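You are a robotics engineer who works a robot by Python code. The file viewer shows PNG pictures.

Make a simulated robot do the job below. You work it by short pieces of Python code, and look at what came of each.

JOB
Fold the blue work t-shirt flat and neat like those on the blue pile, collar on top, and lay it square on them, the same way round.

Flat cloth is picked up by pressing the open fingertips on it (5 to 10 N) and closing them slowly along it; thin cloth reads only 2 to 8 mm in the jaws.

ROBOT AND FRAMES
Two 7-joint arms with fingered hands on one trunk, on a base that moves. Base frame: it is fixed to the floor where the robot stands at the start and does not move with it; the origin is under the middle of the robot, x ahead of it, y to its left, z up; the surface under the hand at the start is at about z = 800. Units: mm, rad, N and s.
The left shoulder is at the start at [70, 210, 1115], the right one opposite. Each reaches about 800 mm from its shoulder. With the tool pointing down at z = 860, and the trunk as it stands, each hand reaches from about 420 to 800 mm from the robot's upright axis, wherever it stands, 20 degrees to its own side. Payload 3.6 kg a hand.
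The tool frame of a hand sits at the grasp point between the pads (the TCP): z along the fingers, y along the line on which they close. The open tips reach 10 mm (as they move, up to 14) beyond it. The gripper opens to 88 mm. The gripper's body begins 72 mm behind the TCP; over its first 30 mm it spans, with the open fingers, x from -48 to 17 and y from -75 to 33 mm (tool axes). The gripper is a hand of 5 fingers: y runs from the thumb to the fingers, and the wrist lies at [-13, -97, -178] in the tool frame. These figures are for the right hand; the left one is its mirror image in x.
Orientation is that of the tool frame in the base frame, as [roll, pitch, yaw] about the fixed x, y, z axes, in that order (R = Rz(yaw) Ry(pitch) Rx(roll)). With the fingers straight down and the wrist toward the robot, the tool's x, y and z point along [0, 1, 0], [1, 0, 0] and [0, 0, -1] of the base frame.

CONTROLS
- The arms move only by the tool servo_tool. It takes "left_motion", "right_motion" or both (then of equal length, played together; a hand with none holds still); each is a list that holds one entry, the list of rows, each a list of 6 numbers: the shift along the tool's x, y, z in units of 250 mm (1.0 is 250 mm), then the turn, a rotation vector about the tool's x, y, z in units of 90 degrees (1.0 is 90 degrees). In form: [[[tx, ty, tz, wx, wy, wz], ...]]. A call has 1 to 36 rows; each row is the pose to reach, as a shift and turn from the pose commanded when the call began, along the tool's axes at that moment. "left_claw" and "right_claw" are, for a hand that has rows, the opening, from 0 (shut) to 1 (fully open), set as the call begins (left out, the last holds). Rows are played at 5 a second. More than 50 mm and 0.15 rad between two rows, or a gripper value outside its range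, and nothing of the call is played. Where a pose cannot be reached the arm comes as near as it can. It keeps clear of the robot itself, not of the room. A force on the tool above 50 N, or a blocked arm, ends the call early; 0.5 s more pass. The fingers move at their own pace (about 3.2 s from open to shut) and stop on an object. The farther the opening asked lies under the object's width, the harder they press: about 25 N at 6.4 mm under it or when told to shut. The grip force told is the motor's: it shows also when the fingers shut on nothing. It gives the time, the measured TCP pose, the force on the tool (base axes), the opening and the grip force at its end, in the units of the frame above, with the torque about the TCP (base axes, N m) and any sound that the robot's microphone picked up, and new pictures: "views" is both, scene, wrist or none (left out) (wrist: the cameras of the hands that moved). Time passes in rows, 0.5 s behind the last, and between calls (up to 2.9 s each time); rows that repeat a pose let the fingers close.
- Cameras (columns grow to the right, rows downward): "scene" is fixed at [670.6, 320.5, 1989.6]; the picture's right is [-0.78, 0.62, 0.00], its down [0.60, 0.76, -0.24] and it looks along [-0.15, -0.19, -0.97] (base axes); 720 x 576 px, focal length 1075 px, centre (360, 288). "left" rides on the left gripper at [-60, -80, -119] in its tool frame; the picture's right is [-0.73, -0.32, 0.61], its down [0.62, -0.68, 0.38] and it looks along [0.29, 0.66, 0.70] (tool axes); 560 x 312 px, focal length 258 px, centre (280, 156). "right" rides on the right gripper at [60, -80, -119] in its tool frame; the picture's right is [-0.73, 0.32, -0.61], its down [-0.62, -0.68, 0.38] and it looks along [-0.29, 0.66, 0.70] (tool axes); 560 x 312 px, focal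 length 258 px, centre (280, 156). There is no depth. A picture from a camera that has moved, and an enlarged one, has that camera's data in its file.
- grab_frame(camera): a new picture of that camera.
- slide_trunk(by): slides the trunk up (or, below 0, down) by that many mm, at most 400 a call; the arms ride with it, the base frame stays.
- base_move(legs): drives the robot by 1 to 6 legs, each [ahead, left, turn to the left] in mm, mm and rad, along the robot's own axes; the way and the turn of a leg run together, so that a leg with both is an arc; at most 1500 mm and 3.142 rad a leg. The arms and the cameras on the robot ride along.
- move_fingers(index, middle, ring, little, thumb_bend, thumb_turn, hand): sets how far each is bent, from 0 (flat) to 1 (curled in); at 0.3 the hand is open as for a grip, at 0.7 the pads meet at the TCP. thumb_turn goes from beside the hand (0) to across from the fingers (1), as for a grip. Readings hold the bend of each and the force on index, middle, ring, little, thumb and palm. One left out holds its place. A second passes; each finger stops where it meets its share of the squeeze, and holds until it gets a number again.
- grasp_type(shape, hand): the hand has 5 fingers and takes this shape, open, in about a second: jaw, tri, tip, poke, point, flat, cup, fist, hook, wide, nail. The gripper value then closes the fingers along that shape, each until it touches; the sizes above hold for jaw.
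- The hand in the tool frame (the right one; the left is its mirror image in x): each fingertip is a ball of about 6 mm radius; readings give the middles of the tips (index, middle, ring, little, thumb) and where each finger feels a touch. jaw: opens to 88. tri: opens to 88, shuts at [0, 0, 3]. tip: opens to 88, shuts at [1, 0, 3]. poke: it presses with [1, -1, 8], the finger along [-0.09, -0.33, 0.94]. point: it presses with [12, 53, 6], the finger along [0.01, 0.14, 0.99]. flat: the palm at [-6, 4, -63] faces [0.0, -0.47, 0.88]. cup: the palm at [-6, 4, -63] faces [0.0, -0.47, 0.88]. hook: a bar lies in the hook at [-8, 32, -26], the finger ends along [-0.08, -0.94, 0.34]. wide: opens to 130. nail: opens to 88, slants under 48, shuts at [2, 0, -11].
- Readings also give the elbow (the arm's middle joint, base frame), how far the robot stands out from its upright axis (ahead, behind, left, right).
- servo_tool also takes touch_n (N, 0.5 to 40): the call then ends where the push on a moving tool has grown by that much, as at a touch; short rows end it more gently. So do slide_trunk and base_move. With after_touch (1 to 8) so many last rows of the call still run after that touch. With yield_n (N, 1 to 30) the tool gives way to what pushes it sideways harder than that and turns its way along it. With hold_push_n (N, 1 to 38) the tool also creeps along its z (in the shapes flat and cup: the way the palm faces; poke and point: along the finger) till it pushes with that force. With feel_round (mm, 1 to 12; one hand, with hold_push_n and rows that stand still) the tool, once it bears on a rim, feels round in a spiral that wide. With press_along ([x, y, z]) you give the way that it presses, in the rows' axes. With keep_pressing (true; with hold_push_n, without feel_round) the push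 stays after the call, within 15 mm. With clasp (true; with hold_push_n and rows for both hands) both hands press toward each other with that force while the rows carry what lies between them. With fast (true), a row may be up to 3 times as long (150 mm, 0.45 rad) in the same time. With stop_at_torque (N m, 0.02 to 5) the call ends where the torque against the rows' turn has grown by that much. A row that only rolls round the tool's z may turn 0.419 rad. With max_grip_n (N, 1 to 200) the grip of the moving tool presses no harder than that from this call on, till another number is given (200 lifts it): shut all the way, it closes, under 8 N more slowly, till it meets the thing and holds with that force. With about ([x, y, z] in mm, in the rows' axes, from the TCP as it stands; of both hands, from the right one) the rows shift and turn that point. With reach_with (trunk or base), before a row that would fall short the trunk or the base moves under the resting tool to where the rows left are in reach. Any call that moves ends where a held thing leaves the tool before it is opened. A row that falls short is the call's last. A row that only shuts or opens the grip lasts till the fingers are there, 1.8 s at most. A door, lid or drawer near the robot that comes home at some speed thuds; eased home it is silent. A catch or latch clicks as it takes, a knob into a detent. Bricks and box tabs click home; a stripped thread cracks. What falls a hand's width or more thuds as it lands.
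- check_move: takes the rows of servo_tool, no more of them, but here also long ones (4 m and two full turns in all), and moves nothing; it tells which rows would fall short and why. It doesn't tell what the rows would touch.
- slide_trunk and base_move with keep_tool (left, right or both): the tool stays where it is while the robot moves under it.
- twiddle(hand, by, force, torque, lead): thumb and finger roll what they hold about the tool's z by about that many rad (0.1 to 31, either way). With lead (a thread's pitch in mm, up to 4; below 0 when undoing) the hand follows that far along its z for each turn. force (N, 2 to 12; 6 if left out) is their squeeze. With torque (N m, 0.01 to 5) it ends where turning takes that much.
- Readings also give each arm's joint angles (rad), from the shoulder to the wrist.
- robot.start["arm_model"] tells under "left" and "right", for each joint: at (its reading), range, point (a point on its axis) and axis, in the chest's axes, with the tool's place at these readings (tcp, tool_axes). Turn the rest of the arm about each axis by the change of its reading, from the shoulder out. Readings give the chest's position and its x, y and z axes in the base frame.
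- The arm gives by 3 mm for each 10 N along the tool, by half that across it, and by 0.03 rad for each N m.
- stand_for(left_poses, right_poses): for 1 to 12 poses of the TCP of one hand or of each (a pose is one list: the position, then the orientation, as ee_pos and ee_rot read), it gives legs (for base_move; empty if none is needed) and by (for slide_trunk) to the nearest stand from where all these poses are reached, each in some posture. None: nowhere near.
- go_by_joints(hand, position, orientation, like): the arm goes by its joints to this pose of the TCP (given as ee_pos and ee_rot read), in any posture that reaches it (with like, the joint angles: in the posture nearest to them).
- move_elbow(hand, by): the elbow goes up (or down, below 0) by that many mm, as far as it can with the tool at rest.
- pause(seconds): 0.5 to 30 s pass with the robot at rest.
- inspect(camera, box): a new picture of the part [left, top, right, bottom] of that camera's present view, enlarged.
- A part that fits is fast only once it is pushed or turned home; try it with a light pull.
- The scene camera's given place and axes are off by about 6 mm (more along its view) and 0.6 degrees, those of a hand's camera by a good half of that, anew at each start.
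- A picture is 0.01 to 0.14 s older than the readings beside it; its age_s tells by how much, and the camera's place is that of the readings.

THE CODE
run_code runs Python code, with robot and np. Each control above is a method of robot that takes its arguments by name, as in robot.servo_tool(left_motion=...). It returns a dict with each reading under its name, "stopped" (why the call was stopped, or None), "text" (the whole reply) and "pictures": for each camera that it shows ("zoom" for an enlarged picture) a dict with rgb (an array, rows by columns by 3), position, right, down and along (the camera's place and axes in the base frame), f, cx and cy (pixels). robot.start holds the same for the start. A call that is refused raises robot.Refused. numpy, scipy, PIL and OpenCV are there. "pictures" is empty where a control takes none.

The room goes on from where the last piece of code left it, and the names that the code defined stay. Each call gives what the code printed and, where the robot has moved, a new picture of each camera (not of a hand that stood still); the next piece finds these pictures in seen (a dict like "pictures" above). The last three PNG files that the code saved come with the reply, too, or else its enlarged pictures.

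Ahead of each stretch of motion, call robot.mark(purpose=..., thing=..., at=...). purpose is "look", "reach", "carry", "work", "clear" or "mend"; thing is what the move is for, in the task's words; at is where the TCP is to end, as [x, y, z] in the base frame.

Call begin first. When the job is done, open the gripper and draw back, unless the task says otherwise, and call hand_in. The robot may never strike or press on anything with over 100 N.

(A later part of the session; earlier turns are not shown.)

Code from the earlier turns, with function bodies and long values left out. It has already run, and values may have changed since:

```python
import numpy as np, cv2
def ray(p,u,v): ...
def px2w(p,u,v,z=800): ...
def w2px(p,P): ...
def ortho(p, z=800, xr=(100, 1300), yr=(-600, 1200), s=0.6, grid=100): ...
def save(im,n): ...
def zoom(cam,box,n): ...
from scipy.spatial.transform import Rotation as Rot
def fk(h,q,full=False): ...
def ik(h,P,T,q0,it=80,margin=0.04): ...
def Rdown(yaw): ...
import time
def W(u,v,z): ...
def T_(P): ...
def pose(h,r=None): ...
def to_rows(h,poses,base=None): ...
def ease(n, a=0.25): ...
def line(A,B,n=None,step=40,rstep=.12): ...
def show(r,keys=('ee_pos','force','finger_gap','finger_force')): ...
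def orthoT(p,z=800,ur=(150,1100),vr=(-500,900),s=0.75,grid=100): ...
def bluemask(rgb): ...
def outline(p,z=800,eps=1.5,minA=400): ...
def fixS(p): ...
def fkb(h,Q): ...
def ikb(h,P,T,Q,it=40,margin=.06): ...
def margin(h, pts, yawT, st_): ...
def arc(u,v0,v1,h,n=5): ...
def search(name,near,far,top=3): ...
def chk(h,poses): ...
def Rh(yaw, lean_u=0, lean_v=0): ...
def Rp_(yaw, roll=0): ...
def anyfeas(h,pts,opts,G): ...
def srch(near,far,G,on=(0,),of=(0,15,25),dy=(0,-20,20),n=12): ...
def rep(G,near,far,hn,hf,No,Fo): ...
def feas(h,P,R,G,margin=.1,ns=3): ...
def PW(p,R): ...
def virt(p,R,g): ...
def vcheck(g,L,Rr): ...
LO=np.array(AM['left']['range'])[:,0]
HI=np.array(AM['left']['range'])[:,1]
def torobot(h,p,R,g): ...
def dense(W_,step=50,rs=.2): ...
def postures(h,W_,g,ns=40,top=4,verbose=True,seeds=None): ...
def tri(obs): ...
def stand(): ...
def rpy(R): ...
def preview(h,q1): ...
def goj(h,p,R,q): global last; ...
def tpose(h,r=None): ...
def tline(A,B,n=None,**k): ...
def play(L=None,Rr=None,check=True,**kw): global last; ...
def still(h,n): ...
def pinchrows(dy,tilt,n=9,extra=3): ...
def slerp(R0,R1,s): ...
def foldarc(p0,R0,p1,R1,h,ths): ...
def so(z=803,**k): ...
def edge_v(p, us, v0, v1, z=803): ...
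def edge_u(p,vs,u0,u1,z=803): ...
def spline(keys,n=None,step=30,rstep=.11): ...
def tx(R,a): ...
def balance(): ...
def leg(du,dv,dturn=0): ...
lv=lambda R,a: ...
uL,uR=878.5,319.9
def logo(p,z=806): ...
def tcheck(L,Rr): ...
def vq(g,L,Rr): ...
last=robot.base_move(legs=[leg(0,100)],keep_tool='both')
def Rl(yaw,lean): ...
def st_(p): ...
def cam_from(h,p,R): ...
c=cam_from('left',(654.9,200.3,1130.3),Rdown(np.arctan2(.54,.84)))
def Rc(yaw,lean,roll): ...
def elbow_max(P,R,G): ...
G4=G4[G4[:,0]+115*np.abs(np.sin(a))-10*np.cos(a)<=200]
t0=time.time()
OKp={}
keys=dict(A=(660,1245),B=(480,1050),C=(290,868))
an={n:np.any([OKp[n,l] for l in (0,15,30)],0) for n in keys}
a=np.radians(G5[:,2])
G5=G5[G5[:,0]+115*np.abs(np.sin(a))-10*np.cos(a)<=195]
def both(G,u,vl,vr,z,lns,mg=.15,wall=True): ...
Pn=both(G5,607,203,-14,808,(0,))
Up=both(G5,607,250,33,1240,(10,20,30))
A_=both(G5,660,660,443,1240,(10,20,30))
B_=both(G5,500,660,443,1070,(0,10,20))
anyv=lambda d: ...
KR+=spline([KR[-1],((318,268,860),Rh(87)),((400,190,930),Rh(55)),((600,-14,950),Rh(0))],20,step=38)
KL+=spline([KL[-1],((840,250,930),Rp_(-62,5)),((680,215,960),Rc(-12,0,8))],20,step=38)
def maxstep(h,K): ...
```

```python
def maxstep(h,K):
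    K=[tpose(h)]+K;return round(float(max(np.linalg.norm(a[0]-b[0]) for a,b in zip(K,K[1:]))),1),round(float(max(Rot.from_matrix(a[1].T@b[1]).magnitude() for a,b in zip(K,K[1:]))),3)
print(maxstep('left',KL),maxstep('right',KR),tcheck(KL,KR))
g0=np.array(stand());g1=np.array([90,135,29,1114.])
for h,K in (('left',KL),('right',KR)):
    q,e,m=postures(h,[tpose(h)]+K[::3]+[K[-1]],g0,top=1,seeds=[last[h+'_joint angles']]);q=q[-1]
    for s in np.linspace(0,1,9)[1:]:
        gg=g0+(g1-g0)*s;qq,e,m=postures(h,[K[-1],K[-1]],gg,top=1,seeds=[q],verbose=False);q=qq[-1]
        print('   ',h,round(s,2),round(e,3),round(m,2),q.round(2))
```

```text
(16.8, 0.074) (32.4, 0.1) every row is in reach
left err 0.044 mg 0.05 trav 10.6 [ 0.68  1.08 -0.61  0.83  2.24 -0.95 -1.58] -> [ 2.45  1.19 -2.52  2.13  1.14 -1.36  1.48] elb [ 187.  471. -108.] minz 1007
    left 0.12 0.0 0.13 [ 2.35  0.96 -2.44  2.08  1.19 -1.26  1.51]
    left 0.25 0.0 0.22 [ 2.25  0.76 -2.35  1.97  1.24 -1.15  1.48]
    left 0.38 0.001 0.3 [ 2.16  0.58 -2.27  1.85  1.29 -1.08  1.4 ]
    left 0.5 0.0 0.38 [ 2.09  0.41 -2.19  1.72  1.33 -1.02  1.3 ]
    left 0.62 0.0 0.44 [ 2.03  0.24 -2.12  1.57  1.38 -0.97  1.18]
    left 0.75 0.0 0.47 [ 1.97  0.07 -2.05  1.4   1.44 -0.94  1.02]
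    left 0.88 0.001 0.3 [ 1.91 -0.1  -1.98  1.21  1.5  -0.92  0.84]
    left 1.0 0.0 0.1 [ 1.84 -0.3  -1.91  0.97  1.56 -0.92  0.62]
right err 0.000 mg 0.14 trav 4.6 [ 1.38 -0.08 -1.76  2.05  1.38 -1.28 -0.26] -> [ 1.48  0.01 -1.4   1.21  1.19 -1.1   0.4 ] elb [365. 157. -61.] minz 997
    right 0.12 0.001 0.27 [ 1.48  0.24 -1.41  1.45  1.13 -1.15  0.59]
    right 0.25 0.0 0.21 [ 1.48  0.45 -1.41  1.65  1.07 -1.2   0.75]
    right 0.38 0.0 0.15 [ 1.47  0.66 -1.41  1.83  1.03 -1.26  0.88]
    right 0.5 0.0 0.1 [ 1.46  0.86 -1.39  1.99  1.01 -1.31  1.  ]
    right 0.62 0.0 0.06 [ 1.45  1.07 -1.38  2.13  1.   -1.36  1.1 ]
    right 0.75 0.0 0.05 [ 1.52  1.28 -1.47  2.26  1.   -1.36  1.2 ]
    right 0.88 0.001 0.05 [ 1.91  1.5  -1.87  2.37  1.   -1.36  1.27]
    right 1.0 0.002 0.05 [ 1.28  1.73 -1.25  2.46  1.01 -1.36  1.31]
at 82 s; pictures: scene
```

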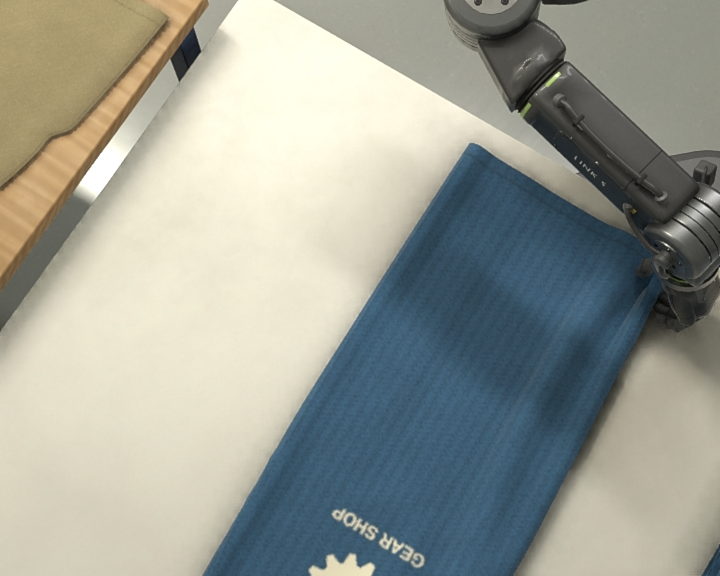

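```python
def seqs(lnA=30):
    L=[((610,203,900),Rc(0,0,12)),((607,203,810),Rc(0,0,12)),((625,203,1000),Rc(0,12,12)),((640,203,1200),Rc(0,22,12)),((640,300,1245),Rc(0,25,12)),((655,660,1245),Rc(0,lnA,12)),((645,660,1205),Rc(0,lnA-3,12)),((520,660,1085),Rc(0,10,12))]
    Rr=[((p[0],p[1]-217,p[2]),R@Rot.from_rotvec([0,0,0]).as_matrix()) for p,R in L]
    Rr=[(p,Rc(0,ln,0)) for (p,_),ln in zip(Rr,(0,0,12,22,25,lnA,lnA-3,10))]
    return L,Rr
L_,R_=seqs()
sd=[[1.6,.2,-1.6,1.4,1.4,-1.,.7],[1.9,.2,-2.,1.4,1.4,-.9,.9],[1.4,.6,-1.3,1.7,1.1,-1.1,.8],[1.9,.9,-1.9,2.,1.2,-1.1,1.1]]
for gg in [(90,135,29,1114),(60,140,25,1114),(60,140,25,1160),(60,120,25,1200),(60,150,20,1160),(40,170,20,1160),(40,170,20,1220),(60,180,15,1160),(80,160,22,1160),(40,100,8,1114)]:
    o=[]
    for h,K in (('left',L_),('right',R_)):
        q,e,m=postures(h,K,gg,top=1,seeds=sd,verbose=False);mg=np.minimum(q-LO,HI-q).min(0);o.append(f'{h} e{e:.3f} mg{mg.round(2)} j2max {q[:,1].max():.2f}')
    print(gg,'elbmax',[int(elbow_max(p,R,np.array([gg],float))[0]) for p,R in L_[-3:]]);print('    '+'\n    '.join(o))
```

```text
(90, 135, 29, 1114) elbmax [577, 595, 648]
    left e0.001 mg[0.8  0.13 0.56 0.79 1.34 0.14 1.67] j2max 0.93
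    right e0.560 mg[0.09 0.05 0.05 0.05 1.39 0.05 1.09] j2max 2.52
(60, 140, 25, 1114) elbmax [570, 591, 652]
    left e0.001 mg[0.81 0.15 0.57 0.71 1.33 0.17 1.71] j2max 0.95
    right e0.617 mg[0.05 0.05 0.91 0.17 1.44 0.05 1.11] j2max 2.52
(60, 140, 25, 1160) elbmax [593, 606, 655]
    left e0.001 mg[0.9  0.14 0.57 0.89 1.41 0.14 1.69] j2max 0.98
    right e0.728 mg[0.05 0.05 0.91 0.16 1.56 0.05 1.08] j2max 2.52
(60, 120, 25, 1200) elbmax [583, 593, 637]
    left e0.001 mg[0.96 0.16 0.53 0.9  1.36 0.17 1.66] j2max 0.99
    right e0.022 mg[0.06 0.16 0.05 0.15 1.36 0.05 1.06] j2max 1.51
(60, 150, 20, 1160) elbmax [620, 631, 671]
    left e0.001 mg[0.67 0.13 0.33 0.83 1.27 0.28 1.49] j2max 1.08
    right e0.001 mg[0.27 0.15 0.06 0.21 1.32 0.05 1.13] j2max 1.42
(40, 170, 20, 1160) elbmax [626, 638, 685]
    left e0.000 mg[0.89 0.12 0.57 0.85 1.5  0.13 1.69] j2max 1.05
    right e0.001 mg[0.41 0.23 0.38 0.29 1.37 0.05 1.14] j2max 1.48
(40, 170, 20, 1220) elbmax [641, 649, 688]
    left e0.001 mg[0.97 0.06 0.52 0.77 1.58 0.14 1.62] j2max 1.06
    right e0.001 mg[0.47 0.24 0.09 0.28 1.51 0.05 1.03] j2max 1.47
(60, 180, 15, 1160) elbmax [661, 670, 703]
    left e0.000 mg[0.64 0.16 0.32 0.67 1.43 0.22 1.42] j2max 1.20
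    right e0.001 mg[0.49 0.16 0.41 0.28 1.37 0.05 1.13] j2max 1.40
(80, 160, 22, 1160) elbmax [637, 647, 682]
    left e0.000 mg[0.84 0.17 0.51 0.75 1.49 0.09 1.56] j2max 1.12
    right e0.652 mg[0.05 0.05 0.53 0.12 1.54 0.05 1.03] j2max 2.52
(40, 100, 8, 1114) elbmax [562, 577, 620]
    left e0.001 mg[0.56 0.55 0.32 0.82 1.11 0.26 1.47] j2max 1.35
    right e0.355 mg[0.66 0.05 0.53 0.49 1.54 0.05 1.38] j2max 0.89
at 82 s; pictures: none, as the robot has not moved
```

```python
g1=np.array([55,-40,29,1114.])
for h,K in (('left',KL),('right',KR)):
    q,e,m=postures(h,[tpose(h)]+K[::3]+[K[-1]],g0,top=1,seeds=[last[h+'_joint angles']],verbose=False);q=q[-1]
    for s in np.linspace(0,1,9)[1:]:
        gg=g0+(g1-g0)*s;qq,e,m=postures(h,[K[-1],K[-1]],gg,top=1,seeds=[q],verbose=False);q=qq[-1]
        print('   ',h,round(s,2),round(e,3),round(m,2),q.round(2))
    S_=(L_ if h=='left' else R_)
    qq,e,m=postures(h,[K[-1]]+S_[:4]+[((640,S_[0][0][1],1245),S_[4][1])],g1,top=1,seeds=[q]);print(np.minimum(qq-LO,HI-qq).min(0).round(2),qq[:,1].max())
    qq,e,m=postures(h,[((675,S_[0][0][1]+175,1245),S_[4][1])]+S_[5:],(90,135,29,1114),top=1,seeds=[qq[-1]]);print(np.minimum(qq-LO,HI-qq).min(0).round(2),qq[:,1].max())
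```

```text
left 0.12 0.0 0.1 [ 2.38  1.04 -2.47  2.11  1.17 -1.27  1.46]
    left 0.25 0.0 0.16 [ 2.3   0.9  -2.4   2.02  1.2  -1.15  1.39]
    left 0.38 0.0 0.23 [ 2.22  0.77 -2.34  1.91  1.25 -1.04  1.29]
    left 0.5 0.0 0.29 [ 2.15  0.63 -2.28  1.78  1.3  -0.95  1.15]
    left 0.62 0.0 0.36 [ 2.07  0.49 -2.21  1.62  1.39 -0.87  0.98]
    left 0.75 0.001 0.43 [ 1.98  0.34 -2.14  1.42  1.5  -0.82  0.75]
    left 0.88 0.0 0.52 [ 1.88  0.16 -2.04  1.15  1.63 -0.81  0.47]
    left 1.0 0.0 0.32 [ 1.75 -0.08 -1.92  0.75  1.77 -0.86  0.1 ]
left err 0.000 mg 0.24 trav 6.2 [ 1.75 -0.08 -1.92  0.75  1.77 -0.86  0.1 ] -> [ 2.35  0.1  -1.96  1.19  1.57 -0.82  0.74] elb [368. 156.  46.] minz 1151
[0.62 0.32 0.24 0.72 1.09 0.55 1.79] 0.10957446990169586
left err 0.001 mg 0.49 trav 4.7 [ 2.35  0.1  -1.96  1.19  1.57 -0.82  0.74] -> [ 2.19  0.88 -2.07  1.56  1.63 -0.78  0.16] elb [293. 212. 210.] minz 1229
[0.62 0.5  0.49 0.79 1.01 0.59 2.26] 0.8779708566121511
    right 0.12 0.001 0.26 [ 1.49  0.19 -1.42  1.45  1.11 -1.16  0.64]
    right 0.25 0.0 0.18 [ 1.49  0.34 -1.43  1.63  1.04 -1.23  0.84]
    right 0.38 0.0 0.1 [ 1.49  0.48 -1.43  1.78  0.99 -1.32  1.01]
    right 0.5 0.0 0.05 [ 1.54  0.6  -1.5   1.9   0.98 -1.36  1.18]
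    right 0.62 0.0 0.05 [ 1.68  0.71 -1.65  1.99  1.01 -1.36  1.37]
    right 0.75 0.0 0.05 [ 1.82  0.8  -1.82  2.07  1.04 -1.36  1.53]
    right 0.88 0.0 0.05 [ 1.97  0.87 -1.99  2.13  1.07 -1.36  1.67]
    right 1.0 0.0 0.05 [ 2.13  0.94 -2.18  2.17  1.1  -1.36  1.78]
right err 0.001 mg 0.05 trav 4.6 [ 2.13  0.94 -2.18  2.17  1.1  -1.36  1.78] -> [ 2.81  0.72 -2.31  1.89  1.36 -1.36  1.45] elb [246. 443.  93.] minz 1146
[0.15 1.12 0.24 0.32 1.5  0.05 0.99] 0.9415079652266243
right err 0.001 mg 0.05 trav 4.1 [ 2.81  0.72 -2.31  1.89  1.36 -1.36  1.45] -> [ 2.42 -0.16 -2.15  1.46  1.75 -1.36  1.9 ] elb [164. 394. 227.] minz 1323
[0.15 0.24 0.25 0.62 1.11 0.05 1.1 ] 0.7173764227366813
at 82 s; pictures: none, as the robot has not moved
```

```python
def multi(stages):
    Lr=[];Rr=[]
    for gg,L,R in stages:
        Lr+=[virt(p,r,gg) for p,r in L];Rr+=[virt(p,r,gg) for p,r in R]
    t=robot.check_move(left_motion=[to_rows('left',Lr)],right_motion=[to_rows('right',Rr)])['text']
    return ' | '.join(l[:210] for l in t.split('\n') if 'fingertips' not in l)
def pair(u,vl,z,ln,roll=12,w=217): return ((u,vl,z),Rc(0,ln,roll)),((u,vl-w,z),Rc(0,ln,0))
def stage(gg,ps): return (gg,[p[0] for p in ps],[p[1] for p in ps])
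pre=(stand(),[KL[10],KL[20],KL[-1]],[KR[10],KR[20],KR[-1]])
for S1,S2 in [((55,-40,29,1114),(90,135,29,1114)),((30,-10,29,1114),(80,140,29,1114)),((30,40,18,1114),(80,140,29,1114)),((30,40,18,1114),(80,140,29,1200))]:
    s1=stage(S1,[pair(610,203,930,5),pair(607,203,810,0),pair(625,203,1000,14),pair(640,203,1200,24),pair(640,203,1245,26)])
    s2=stage(S2,[pair(660,500,1245,28),pair(660,660,1245,30),pair(645,660,1205,27),pair(520,660,1085,10)])
    S3=(S2[0]-190,S2[1],S2[2],S2[3])
    s3=stage(S3,[pair(520,660,1085,15),pair(400,660,970,15),pair(290,660,868,15),pair(270,650,950,10)])
    print(S1,S2,multi([pre,s1,s2,s3]))
```

```text
(55, -40, 29, 1114) (90, 135, 29, 1114) left hand would fall short: row 13 (row 13: the arm is stretched; short by 7.0 mm and 0.0 rad; another posture of the arm reaches the last pose; with reach_with the robot looks for a place from which the rows a
(30, -10, 29, 1114) (80, 140, 29, 1114) left hand would fall short: row 13 (row 13: the arm is stretched; short by 15.0 mm and 0.0 rad; another posture of the arm reaches the last pose; with reach_with the robot looks for a place from which the rows 
(30, 40, 18, 1114) (80, 140, 29, 1114) left hand would fall short: row 13 (row 13: the arm is stretched; short by 15.0 mm and 0.0 rad; another posture of the arm reaches the last pose; with reach_with the robot looks for a place from which the rows 
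(30, 40, 18, 1114) (80, 140, 29, 1200) every row is in reach
at 82 s; pictures: scene
```

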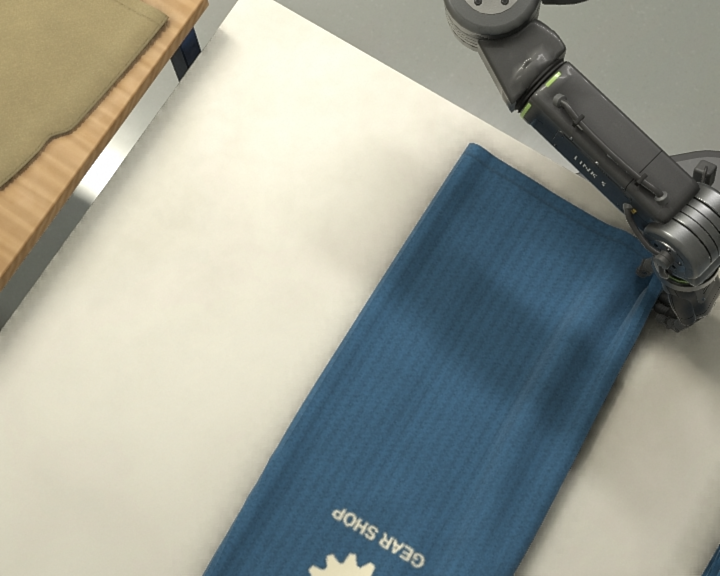

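```python
KR=KR[:11];KR+=spline([KR[-1],((318,268,860),Rh(87)),((400,190,925),Rh(55)),((605,-14,930),Rc(0,5,0))],17,step=38)
KL=KL[:11];KL+=spline([KL[-1],((840,250,930),Rp_(-62,5)),((665,210,940),Rc(-12,3,8))],17,step=38)
print(maxstep('left',KL),maxstep('right',KR))
robot.mark(purpose="reach",thing="blue work t-shirt, both edges at mid-length",at=list(map(float,W(607,203,812))))
play(KL,KR,views='both');print(last['left_joint angles'],last['right_joint angles'])
Sx=so();print(edge_v(Sx,range(290,700,50),300,100))
save(np.hstack([orthoT(last['pictures'][k],808,(600,1050),(-150,350),1.2,50) for k in ('left','right')]),'o.png')
```

```text
(21.7, 0.086) (38.0, 0.118)
t 88.7 stopped: None
left uvz [664.3 209.7 939.7] ydir [ 0.98 -0.21  0.02] zdir [ 0.05  0.14 -0.99] F [1.1, 0.0, 0.1] gap 28.0 gf 0.0
right uvz [604.7 -14.2 929.9] ydir [ 1.   -0.    0.09] zdir [ 0.09 -0.   -1.  ] F [-0.5, -0.1, -0.2] gap 28.0 gf 0.1
[2.435, 1.168, -2.555, 2.26, 1.023, -1.417, 1.649] [1.45, 0.051, -1.449, 1.286, 1.105, -0.972, 0.48]
[(290, 241.0), (340, 235.0), (390, 232.5), (440, 231.5), (490, 219.0), (540, 205.0), (590, 215.5), (640, 203.5), (690, 218.0)]
at 89 s; pictures: scene, right, left, o_scene.png, o.png
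```

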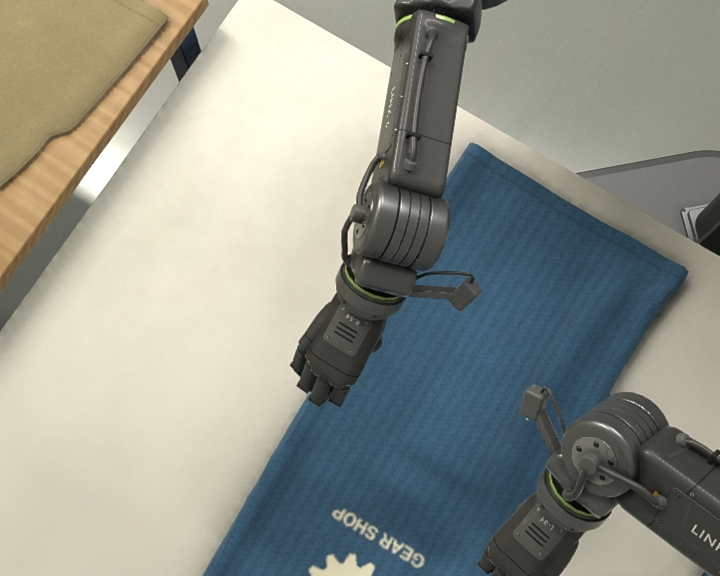

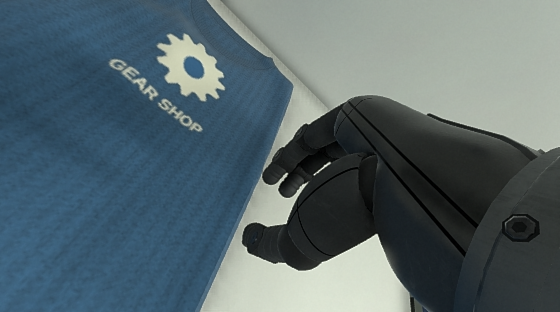

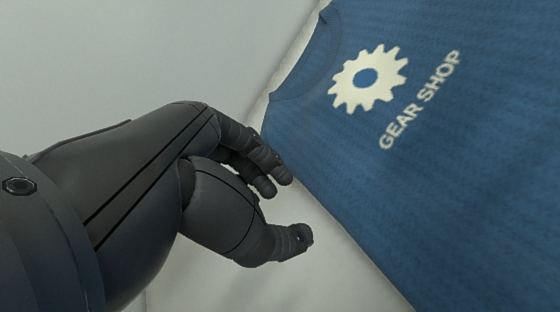

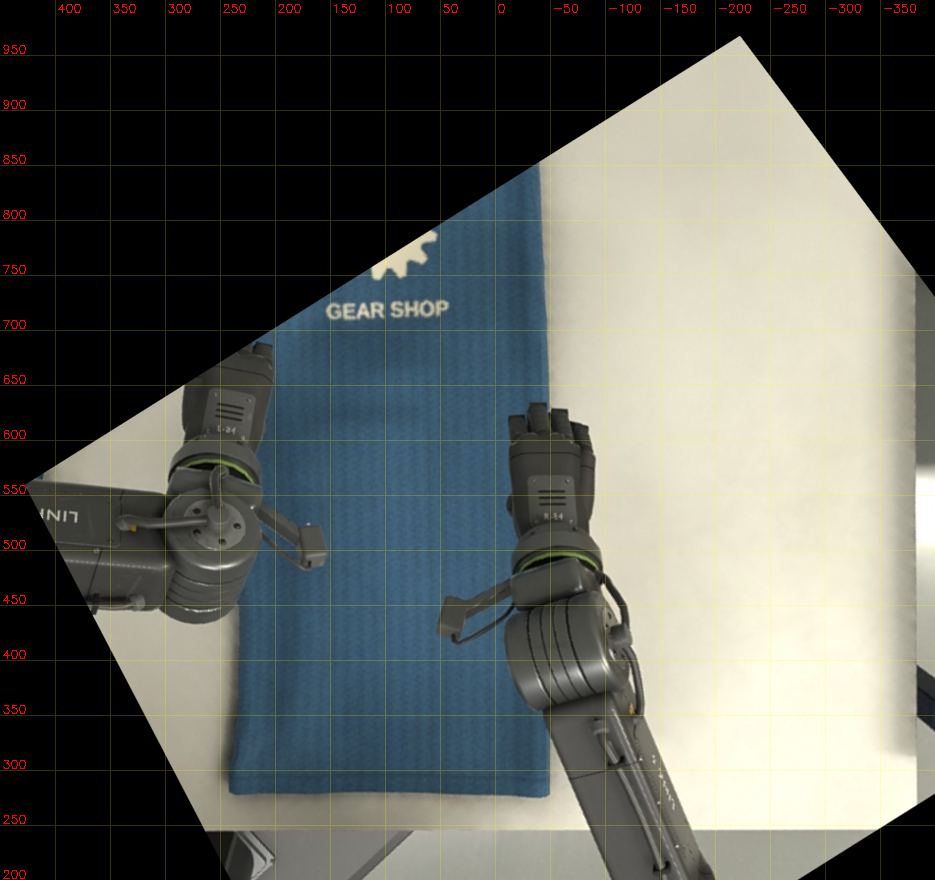

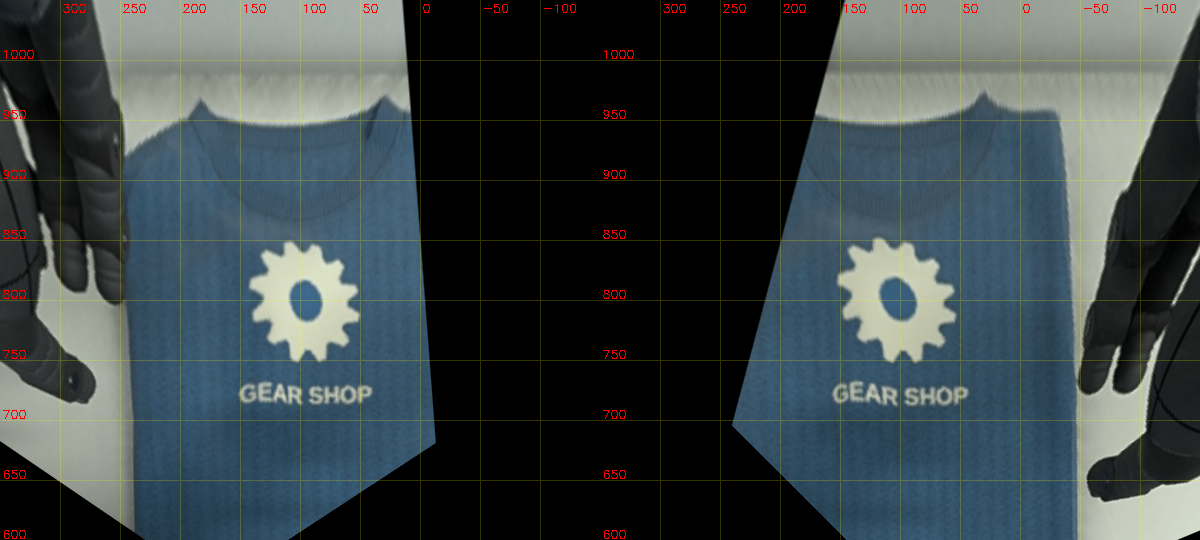

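```python
def arcleg(u1,v1,hd1):
    g=stand();th=np.radians(hd1-g[2]);d=np.array(leg(u1-g[0],v1-g[1])[:2])
    if abs(th)<1e-3: return [float(d[0]),float(d[1]),0.]
    Vm=np.array([[np.sin(th),-(1-np.cos(th))],[1-np.cos(th),np.sin(th)]])/th;w=np.linalg.solve(Vm,d);return [float(w[0]),float(w[1]),float(th)]
lg=arcleg(40,-20,29);print(lg)
last=robot.base_move(legs=[lg],keep_tool='both');show(last);print(stand(),last['left_joint angles'],last['right_joint angles'],T_(last['left_elbow']),T_(last['right_elbow']))
```

```text
[-12.694303632140338, -350.3680383899702, 1.3371454830783558]
t 100.0 stopped: None
left uvz [663.6 218.5 939.5] ydir [ 0.98 -0.19  0.02] zdir [ 0.05  0.14 -0.99] F [0.5, 0.1, -0.3] gap 28.0 gf 0.0
right uvz [607.1  -6.8 929.4] ydir [1.   0.01 0.09] zdir [ 0.09  0.01 -1.  ] F [0.2, 0.0, -0.1] gap 28.0 gf 0.1
(np.float64(43.05001668194276), np.float64(-18.042895102628346), np.float64(29.679213787776643), 1114.0) [1.752, -0.07, -1.944, 0.902, 1.62, -0.771, 0.305] [1.936, 1.07, -2.044, 2.208, 0.876, -1.421, 1.747] [ 280.75516531  306.05479436 1159.        ] [ 473.52676224 -307.99741142 1162.        ]
at 100 s; pictures: scene, right, left
```

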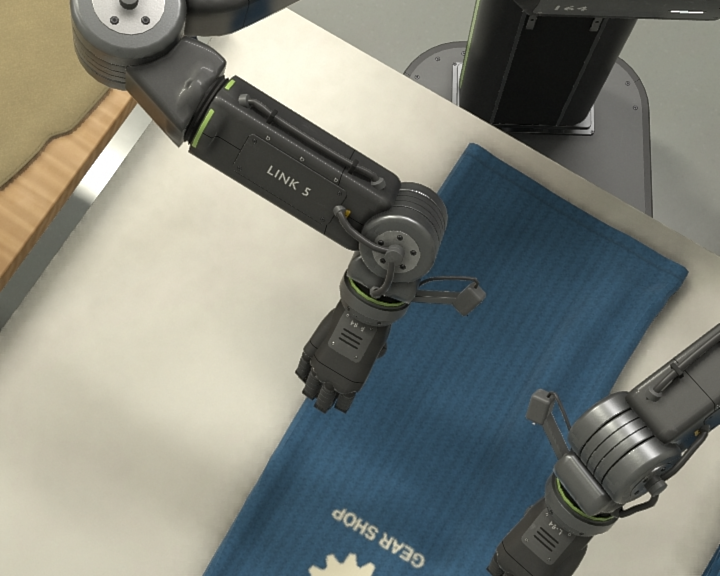

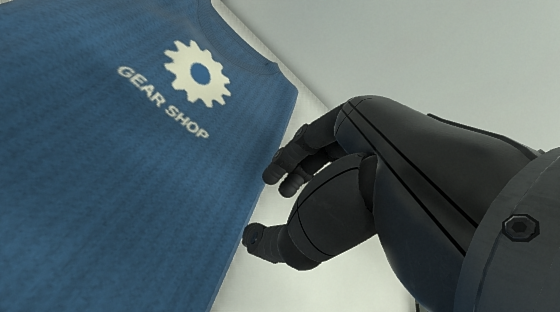

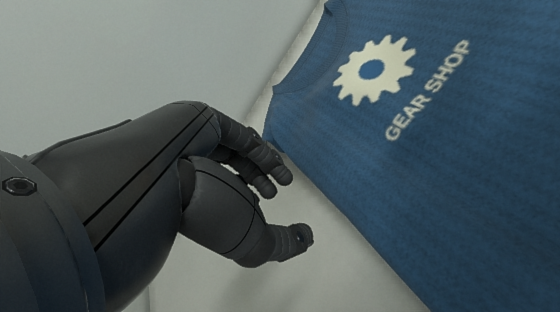

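```python
a=robot.inspect(camera='left',box=[240,0,420,100])['pictures']['zoom'];b=robot.inspect(camera='right',box=[150,0,330,100])['pictures']['zoom']
save(np.vstack([a['rgb'],b['rgb']]),'z1.png')
pl=robot.grab_frame(camera='left')['pictures']['left'];pr=robot.grab_frame(camera='right')['pictures']['right']
Sx=so()
for z in (803,808):
  print(z,[x for x in outline(a,z,2,300)[0] if x[1][0]>930],[x for x in outline(b,z,2,300)[0] if x[1][0]>930])
print(edge_v(pl,[620,640,660],300,100,805),edge_v(pr,[580,600,620,640],-100,0,805),edge_u(Sx,[-30,50,120,200],250,320))
```

```text
803 [] []
808 [] []
[(620, 238.0), (640, 238.5), (660, 239.0)] [(580, -48.5), (600, -48.5), (620, -48.5), (640, -48.5)] [(-30, 276.5), (50, 279.5), (120, 281.0), (200, 279.5)]
at 100 s; pictures: z1.png, o_scene.png
```

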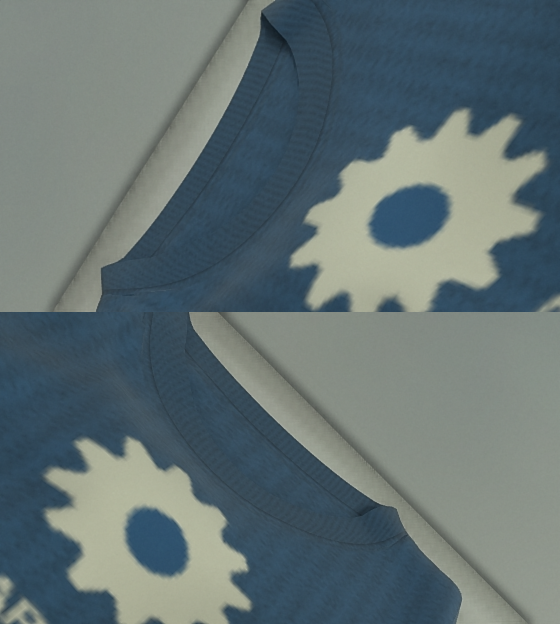

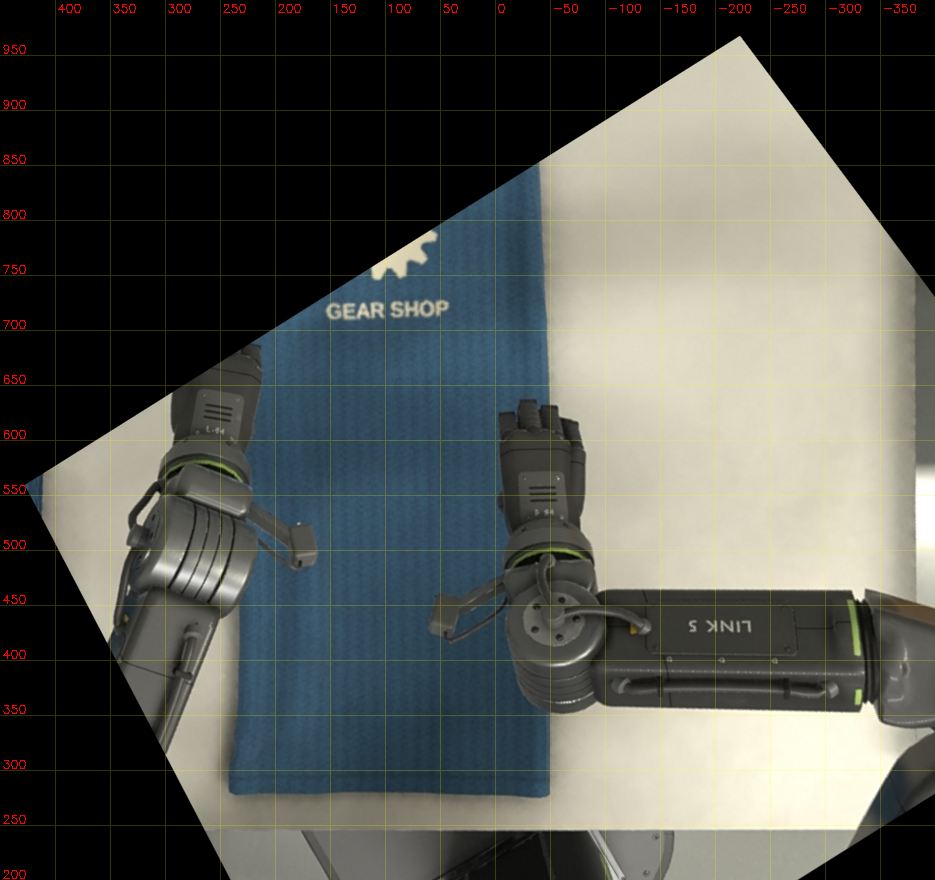

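```python
t,_=tri([(a,261,11),(b,393,193)]);print(t,_)
print([T_(px2w(a,101,267,z)).round() for z in (804,808,812)])
uc=float(np.clip(t[0],965,980))-366;print('fold at',uc)
KL=tline(tpose('left'),((uc-2,204,826),Rc(1,0,10)),8);KR=tline(tpose('right'),((uc+2,-17,826),tx(Rc(1,0,0),-.02)),8)
play(KL,KR,left_claw=.54,right_claw=.54)
last=robot.servo_tool(left_motion=still('left',7),right_motion=still('right',7),hold_push_n=7,views='both');show(last);balance()
```

```text
[959.6  33.3 815.2] [array([-0.1, -0.2]), array([-0.1,  0.1])]
[array([976., 183., 804.]), array([969., 182., 808.]), array([962., 182., 812.])]
fold at 599.0
t 102.9 stopped: None
left uvz [595.3 205.4 825.5] ydir [1.   0.02 0.  ] zdir [ 0.    0.18 -0.98] F [0.5, 0.0, 0.2] gap 46.0 gf 0.1
right uvz [600.1 -15.8 826.6] ydir [1.   0.02 0.02] zdir [ 0.02 -0.   -1.  ] F [0.8, -0.1, -0.6] gap 46.4 gf 0.0
t 104.9 stopped: None
left uvz [596.1 207.2 813.8] ydir [1.   0.02 0.01] zdir [ 0.01  0.18 -0.98] F [0.3, -0.7, 6.4] gap 47.2 gf 0.1
right uvz [600.1 -15.7 813.4] ydir [1.   0.02 0.02] zdir [ 0.02 -0.   -1.  ] F [1.4, -0.1, 7.6] gap 47.6 gf 0.1
left centre of pressure in tool x,y [-13.5  23.2] [[-3.8, 30.9, 3.2], [9.6, 30.3, 4.0], [23.3, 30.4, -0.8], [35.3, 32.3, -10.1], [0.0, -29.4, 1.7]]
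right centre of pressure in tool x,y [ -3.2 -25.1] [[5.0, 30.4, 2.2], [-8.6, 30.9, 2.2], [-22.6, 30.3, -0.4], [-36.1, 32.3, -9.3], [-1.4, -30.2, 3.0]]
at 105 s; pictures: scene, right, left
```

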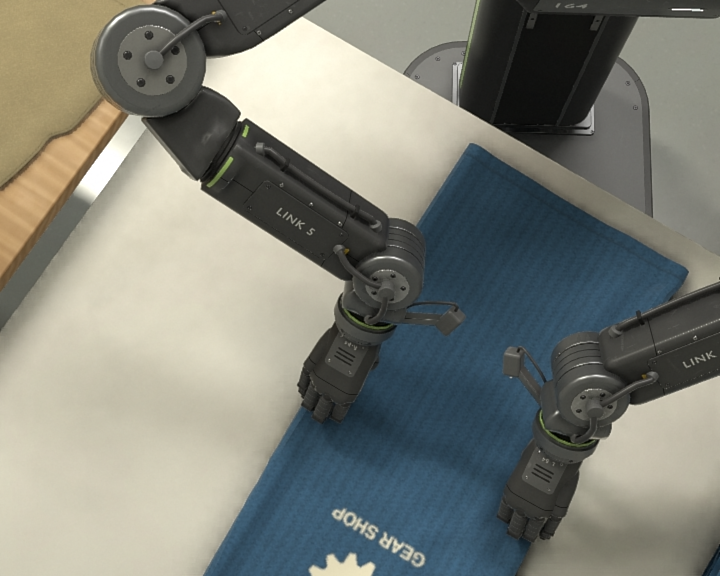

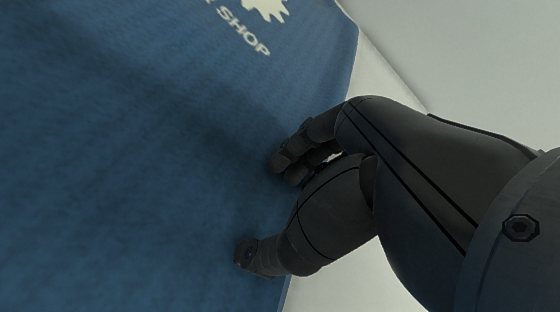

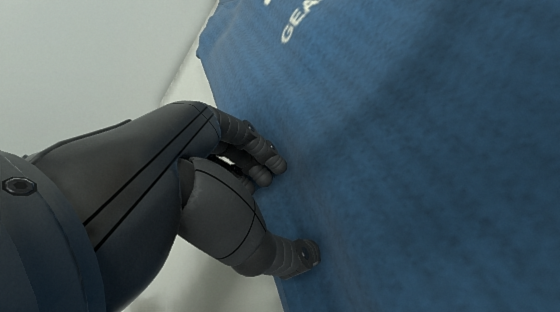

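```python
last=robot.servo_tool(left_motion=pinchrows(0,-.017,8,3),right_motion=pinchrows(0,.015,8,3),left_claw=0,right_claw=0,hold_push_n=7,views='both');show(last);balance()
z=zoom('right',[130,100,370,300],'z1.png');z=zoom('left',[200,100,440,300],'z2.png')
```

```text
t 107.7 stopped: None
left uvz [595.9 208.3 814.5] ydir [1.   0.02 0.02] zdir [ 0.02  0.17 -0.98] F [0.2, 1.6, 5.8] gap 2.4 gf 24.9
right uvz [599.9 -15.4 814.3] ydir [1.   0.02 0.  ] zdir [ 0.  0. -1.] F [0.4, 0.2, 7.6] gap 0.0 gf 24.9
left centre of pressure in tool x,y [ -5.3 -14.9] [[-5.1, 3.7, 3.4], [7.2, 2.7, 3.0], [22.7, -1.0, 0.7], [35.0, -0.2, -10.2], [-0.4, -13.5, 2.1]]
right centre of pressure in tool x,y [ 6.8 -3.1] [[5.1, 1.6, 4.0], [-6.7, 3.2, 3.9], [-23.7, 0.7, 0.9], [-34.8, -0.3, -10.5], [-0.6, -14.4, 3.0]]
at 108 s; pictures: scene, right, left, z1.png, z2.png
```

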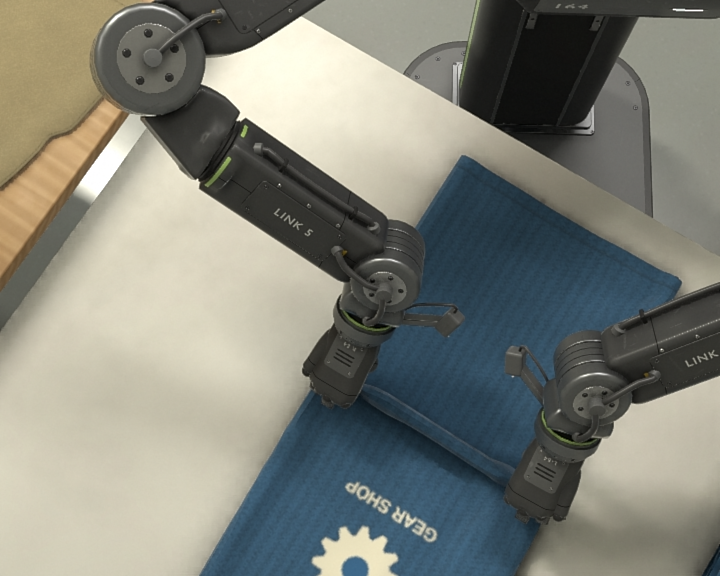

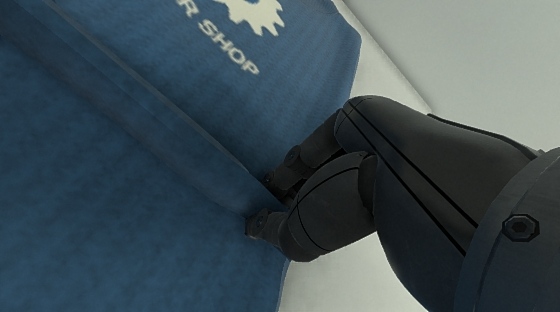

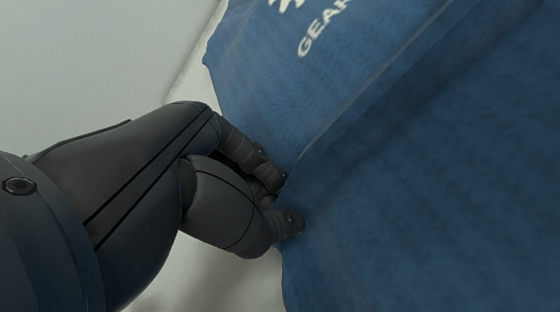

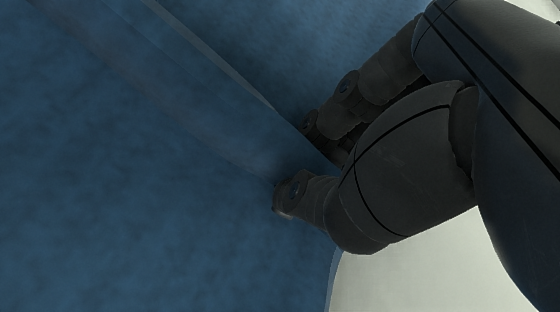

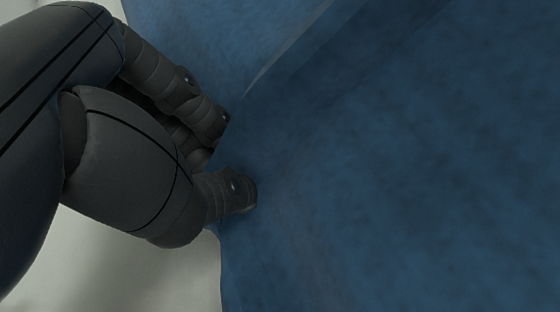

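```python
pL,RL=tpose('left');pR,RR=tpose('right')
def ln_(R,a): return Rot.from_rotvec([0,-np.radians(a),0]).as_matrix()@R
kz=[(0,815,0),(8,900,5),(22,1020,14),(34,1140,22),(36,1200,25),(36,1248,26)]
KL=spline([((pL[0]+d,pL[1]+min(1.5,d/5),z),ln_(RL,a)) for d,z,a in kz],28,rstep=9)
KR=spline([((pR[0]+d,pR[1]-min(1.5,d/5),z),ln_(RR,a)) for d,z,a in kz],28,rstep=9)
print(maxstep('left',KL),maxstep('right',KR))
robot.mark(purpose="carry",thing="blue work t-shirt, folded in half, onto the blue pile",at=list(map(float,W(295,660,868))))
play(KL,KR,views='both');print(last['left_joint angles'],last['right_joint angles'],T_(last['left_elbow']))
```

```text
(19.0, 0.025) (19.0, 0.025)
t 114.3 stopped: None
left uvz [ 632.7  209.3 1244.9] ydir [0.89 0.01 0.46] zdir [ 0.45  0.17 -0.88] F [0.2, 0.9, -1.0] gap 0.0 gf 24.8
right uvz [ 635.8  -17.5 1244.4] ydir [0.9  0.02 0.44] zdir [ 0.44  0.   -0.9 ] F [0.7, 0.0, -1.4] gap 0.0 gf 24.7
[2.183, 0.106, -1.672, 1.199, 1.293, -0.969, 0.803] [2.819, 0.852, -2.271, 1.946, 1.279, -1.415, 1.384] [ 214.40648346  328.38979864 1290.        ]
at 114 s; pictures: scene, right, left
```

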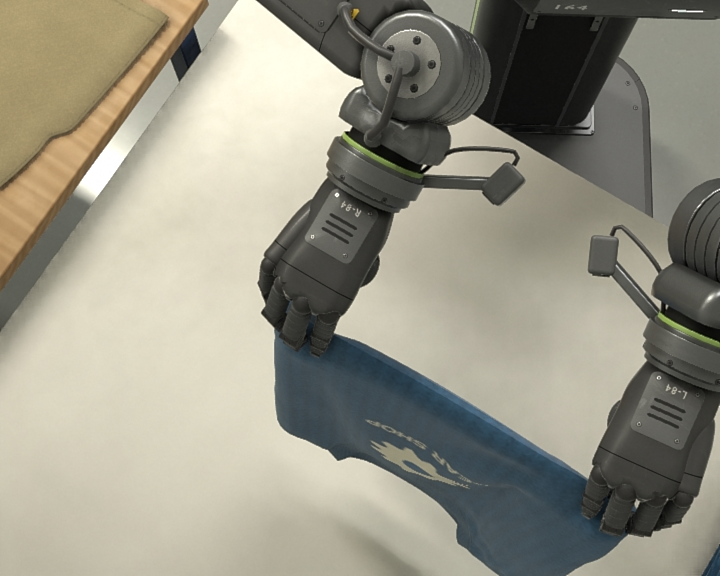

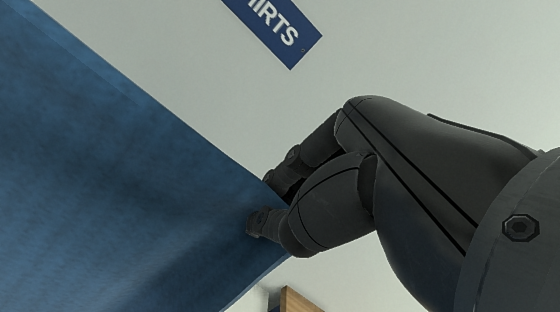

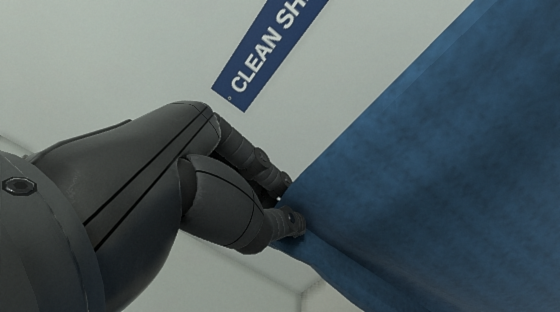

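```python
s=zoom('scene',[250,290,650,576],'z1.png')
Sx=fixS(robot.grab_frame(camera='scene')['pictures']['scene']);print(T_(Sx['position']))
for n,(u,v) in dict(tipR=(336,460),tipL=(455,543),shR=(278,428),gear=(405,456)).items():
    print(n,[T_(px2w(Sx,u,v,z)).round().tolist() for z in (880,900,920)] if n!='gear' else [T_(px2w(Sx,u,v,z)).round().tolist() for z in (1040,1070)])
z=zoom('left',[200,180,560,312],'z2.png');z=zoom('right',[60,180,420,312],'z3.png')
```

```text
[ 744.01500577   90.25548082 1989.6       ]
tipR [[678.0, 20.0, 880.0], [679.0, 21.0, 900.0], [680.0, 22.0, 920.0]]
tipL [[684.0, 165.0, 880.0], [685.0, 164.0, 900.0], [686.0, 163.0, 920.0]]
shR [[682.0, -48.0, 880.0], [683.0, -46.0, 900.0], [685.0, -43.0, 920.0]]
gear [[653.0, 79.0, 1040.0], [655.0, 80.0, 1070.0]]
at 118 s; pictures: z1.png, z2.png, z3.png
```

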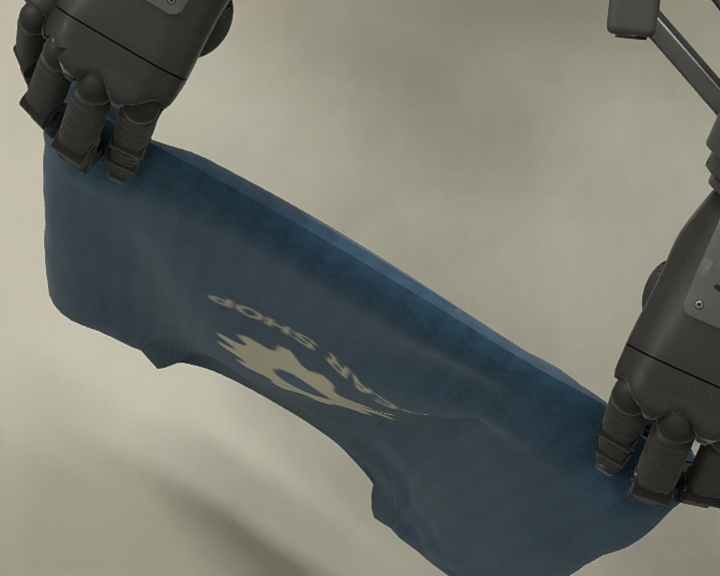

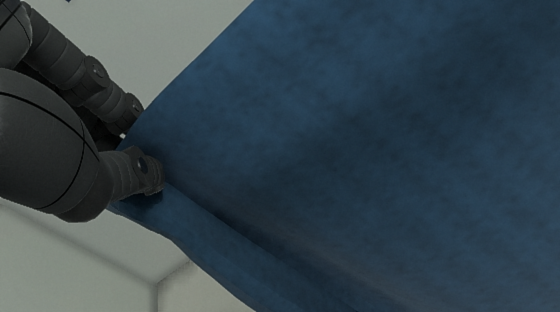

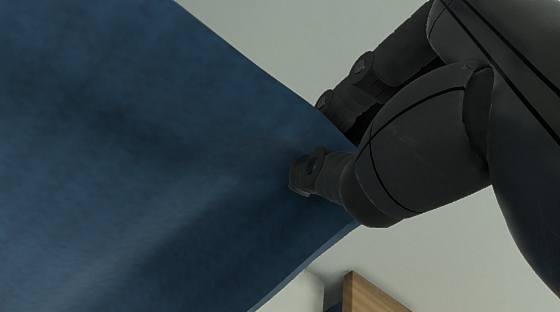

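```python
g=stand();last=robot.base_move(legs=[leg(83-g[0],138-g[1])]);show(last);print(stand(),T_(last['left_elbow']))
pL,RL=tpose('left');pR,RR=tpose('right')
RL0=Rc(0,0,11);RR0=Rc(0,0,0)
def PP(u,z,a,vm=551.): return ((u,vm+114.,z),ln_(RL0,a)),((u,vm-113.,z),ln_(RR0,a))
A=PP(650,1243,28)
KL=tline((pL,RL),A[0],16);KR=tline((pR,RR),A[1],16)
print(maxstep('left',KL),tcheck(KL,KR),elbow_max(A[0][0],A[0][1],np.array([stand()])))
```

```text
t 123.1 stopped: None
left uvz [ 673.5  363.  1245.1] ydir [0.89 0.01 0.46] zdir [ 0.45  0.17 -0.88] F [0.0, -0.4, -0.8] gap 0.0 gf 25.4
right uvz [ 675.7  136.3 1244.7] ydir [0.9  0.02 0.44] zdir [ 0.44  0.   -0.9 ] F [0.6, 0.8, -1.4] gap 0.0 gf 24.8
(np.float64(82.34953172732091), np.float64(137.01286298844704), np.float64(29.621918008263556), 1114.9) [ 255.02086678  482.66381417 1290.        ]
(23.0, 0.002) every row is in reach [565.53403877]
at 123 s; pictures: scene, right, left
```

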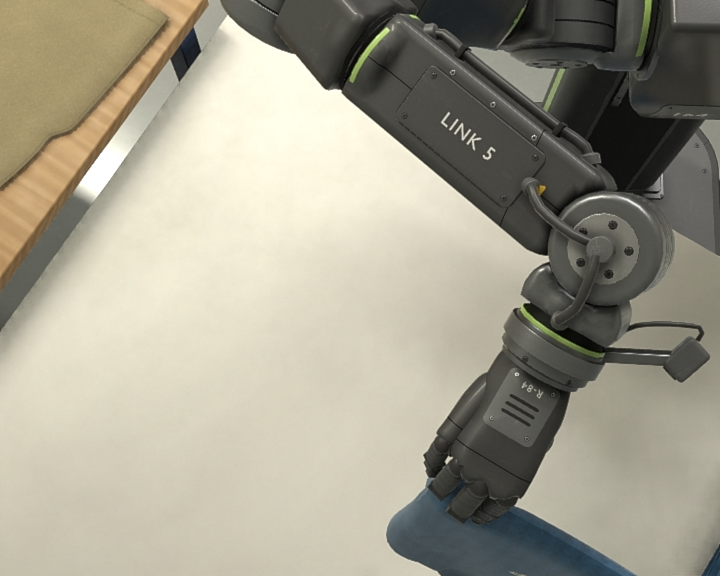

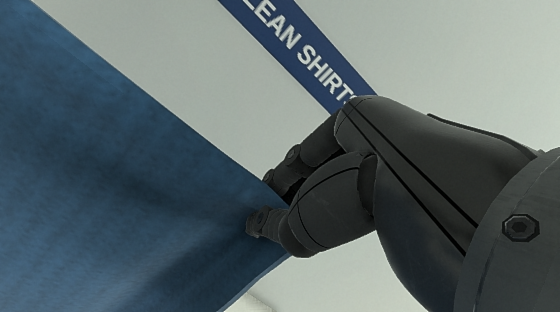

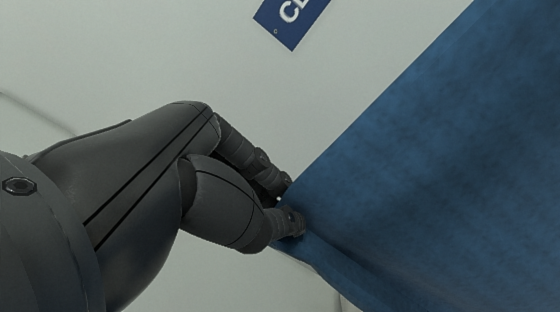

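```python
pl=robot.grab_frame(camera='left')['pictures']['left']
old=dict(pl);old['position']=np.array(pl['position'])-W(673.5-632.7,363-209.3,0.2)
def az(p,pts):
    return T_(p['position'])[:2],[np.degrees(np.arctan2(*T_(ray(p,u,v))[[1,0]])) for u,v in pts]
o1,a1=az(old,[(0,136),(28,152),(200,239),(298,289)]);o2,a2=az(pl,[(0,91),(40,115),(77,137)]);print(o1,a1,o2,a2)
o3,a3=az(c,[(20,5),(100,50),(175,98)]);print(o3,a3)
for (oa,aa),(ob,ab) in [((o1,a1),(o2,a2)),((o3,a3),(o2,a2))]:
    ta,tb=np.tan(np.radians(np.mean(aa))),np.tan(np.radians(np.mean(ab)));u=(ob[1]-oa[1]+ta*oa[0]-tb*ob[0])/(ta-tb);print(u,oa[1]+ta*(u-oa[0]))
```

```text
[513.39571019 129.73647402] [np.float64(50.35298536048099), np.float64(50.48430188430143), np.float64(49.613275323475435), np.float64(49.0131898971491)] [554.19571019 283.43647402] [np.float64(44.19690231846258), np.float64(44.30943329614535), np.float64(44.39170070015127)]
[620.05117745 106.56868417] [np.float64(58.15302158248496), np.float64(57.647888953831206), np.float64(58.00918261496965)]
1055.0142602043898 772.1536564700608
1008.6163332911863 726.8768509038727
at 125 s; pictures: none, as the robot has not moved
```

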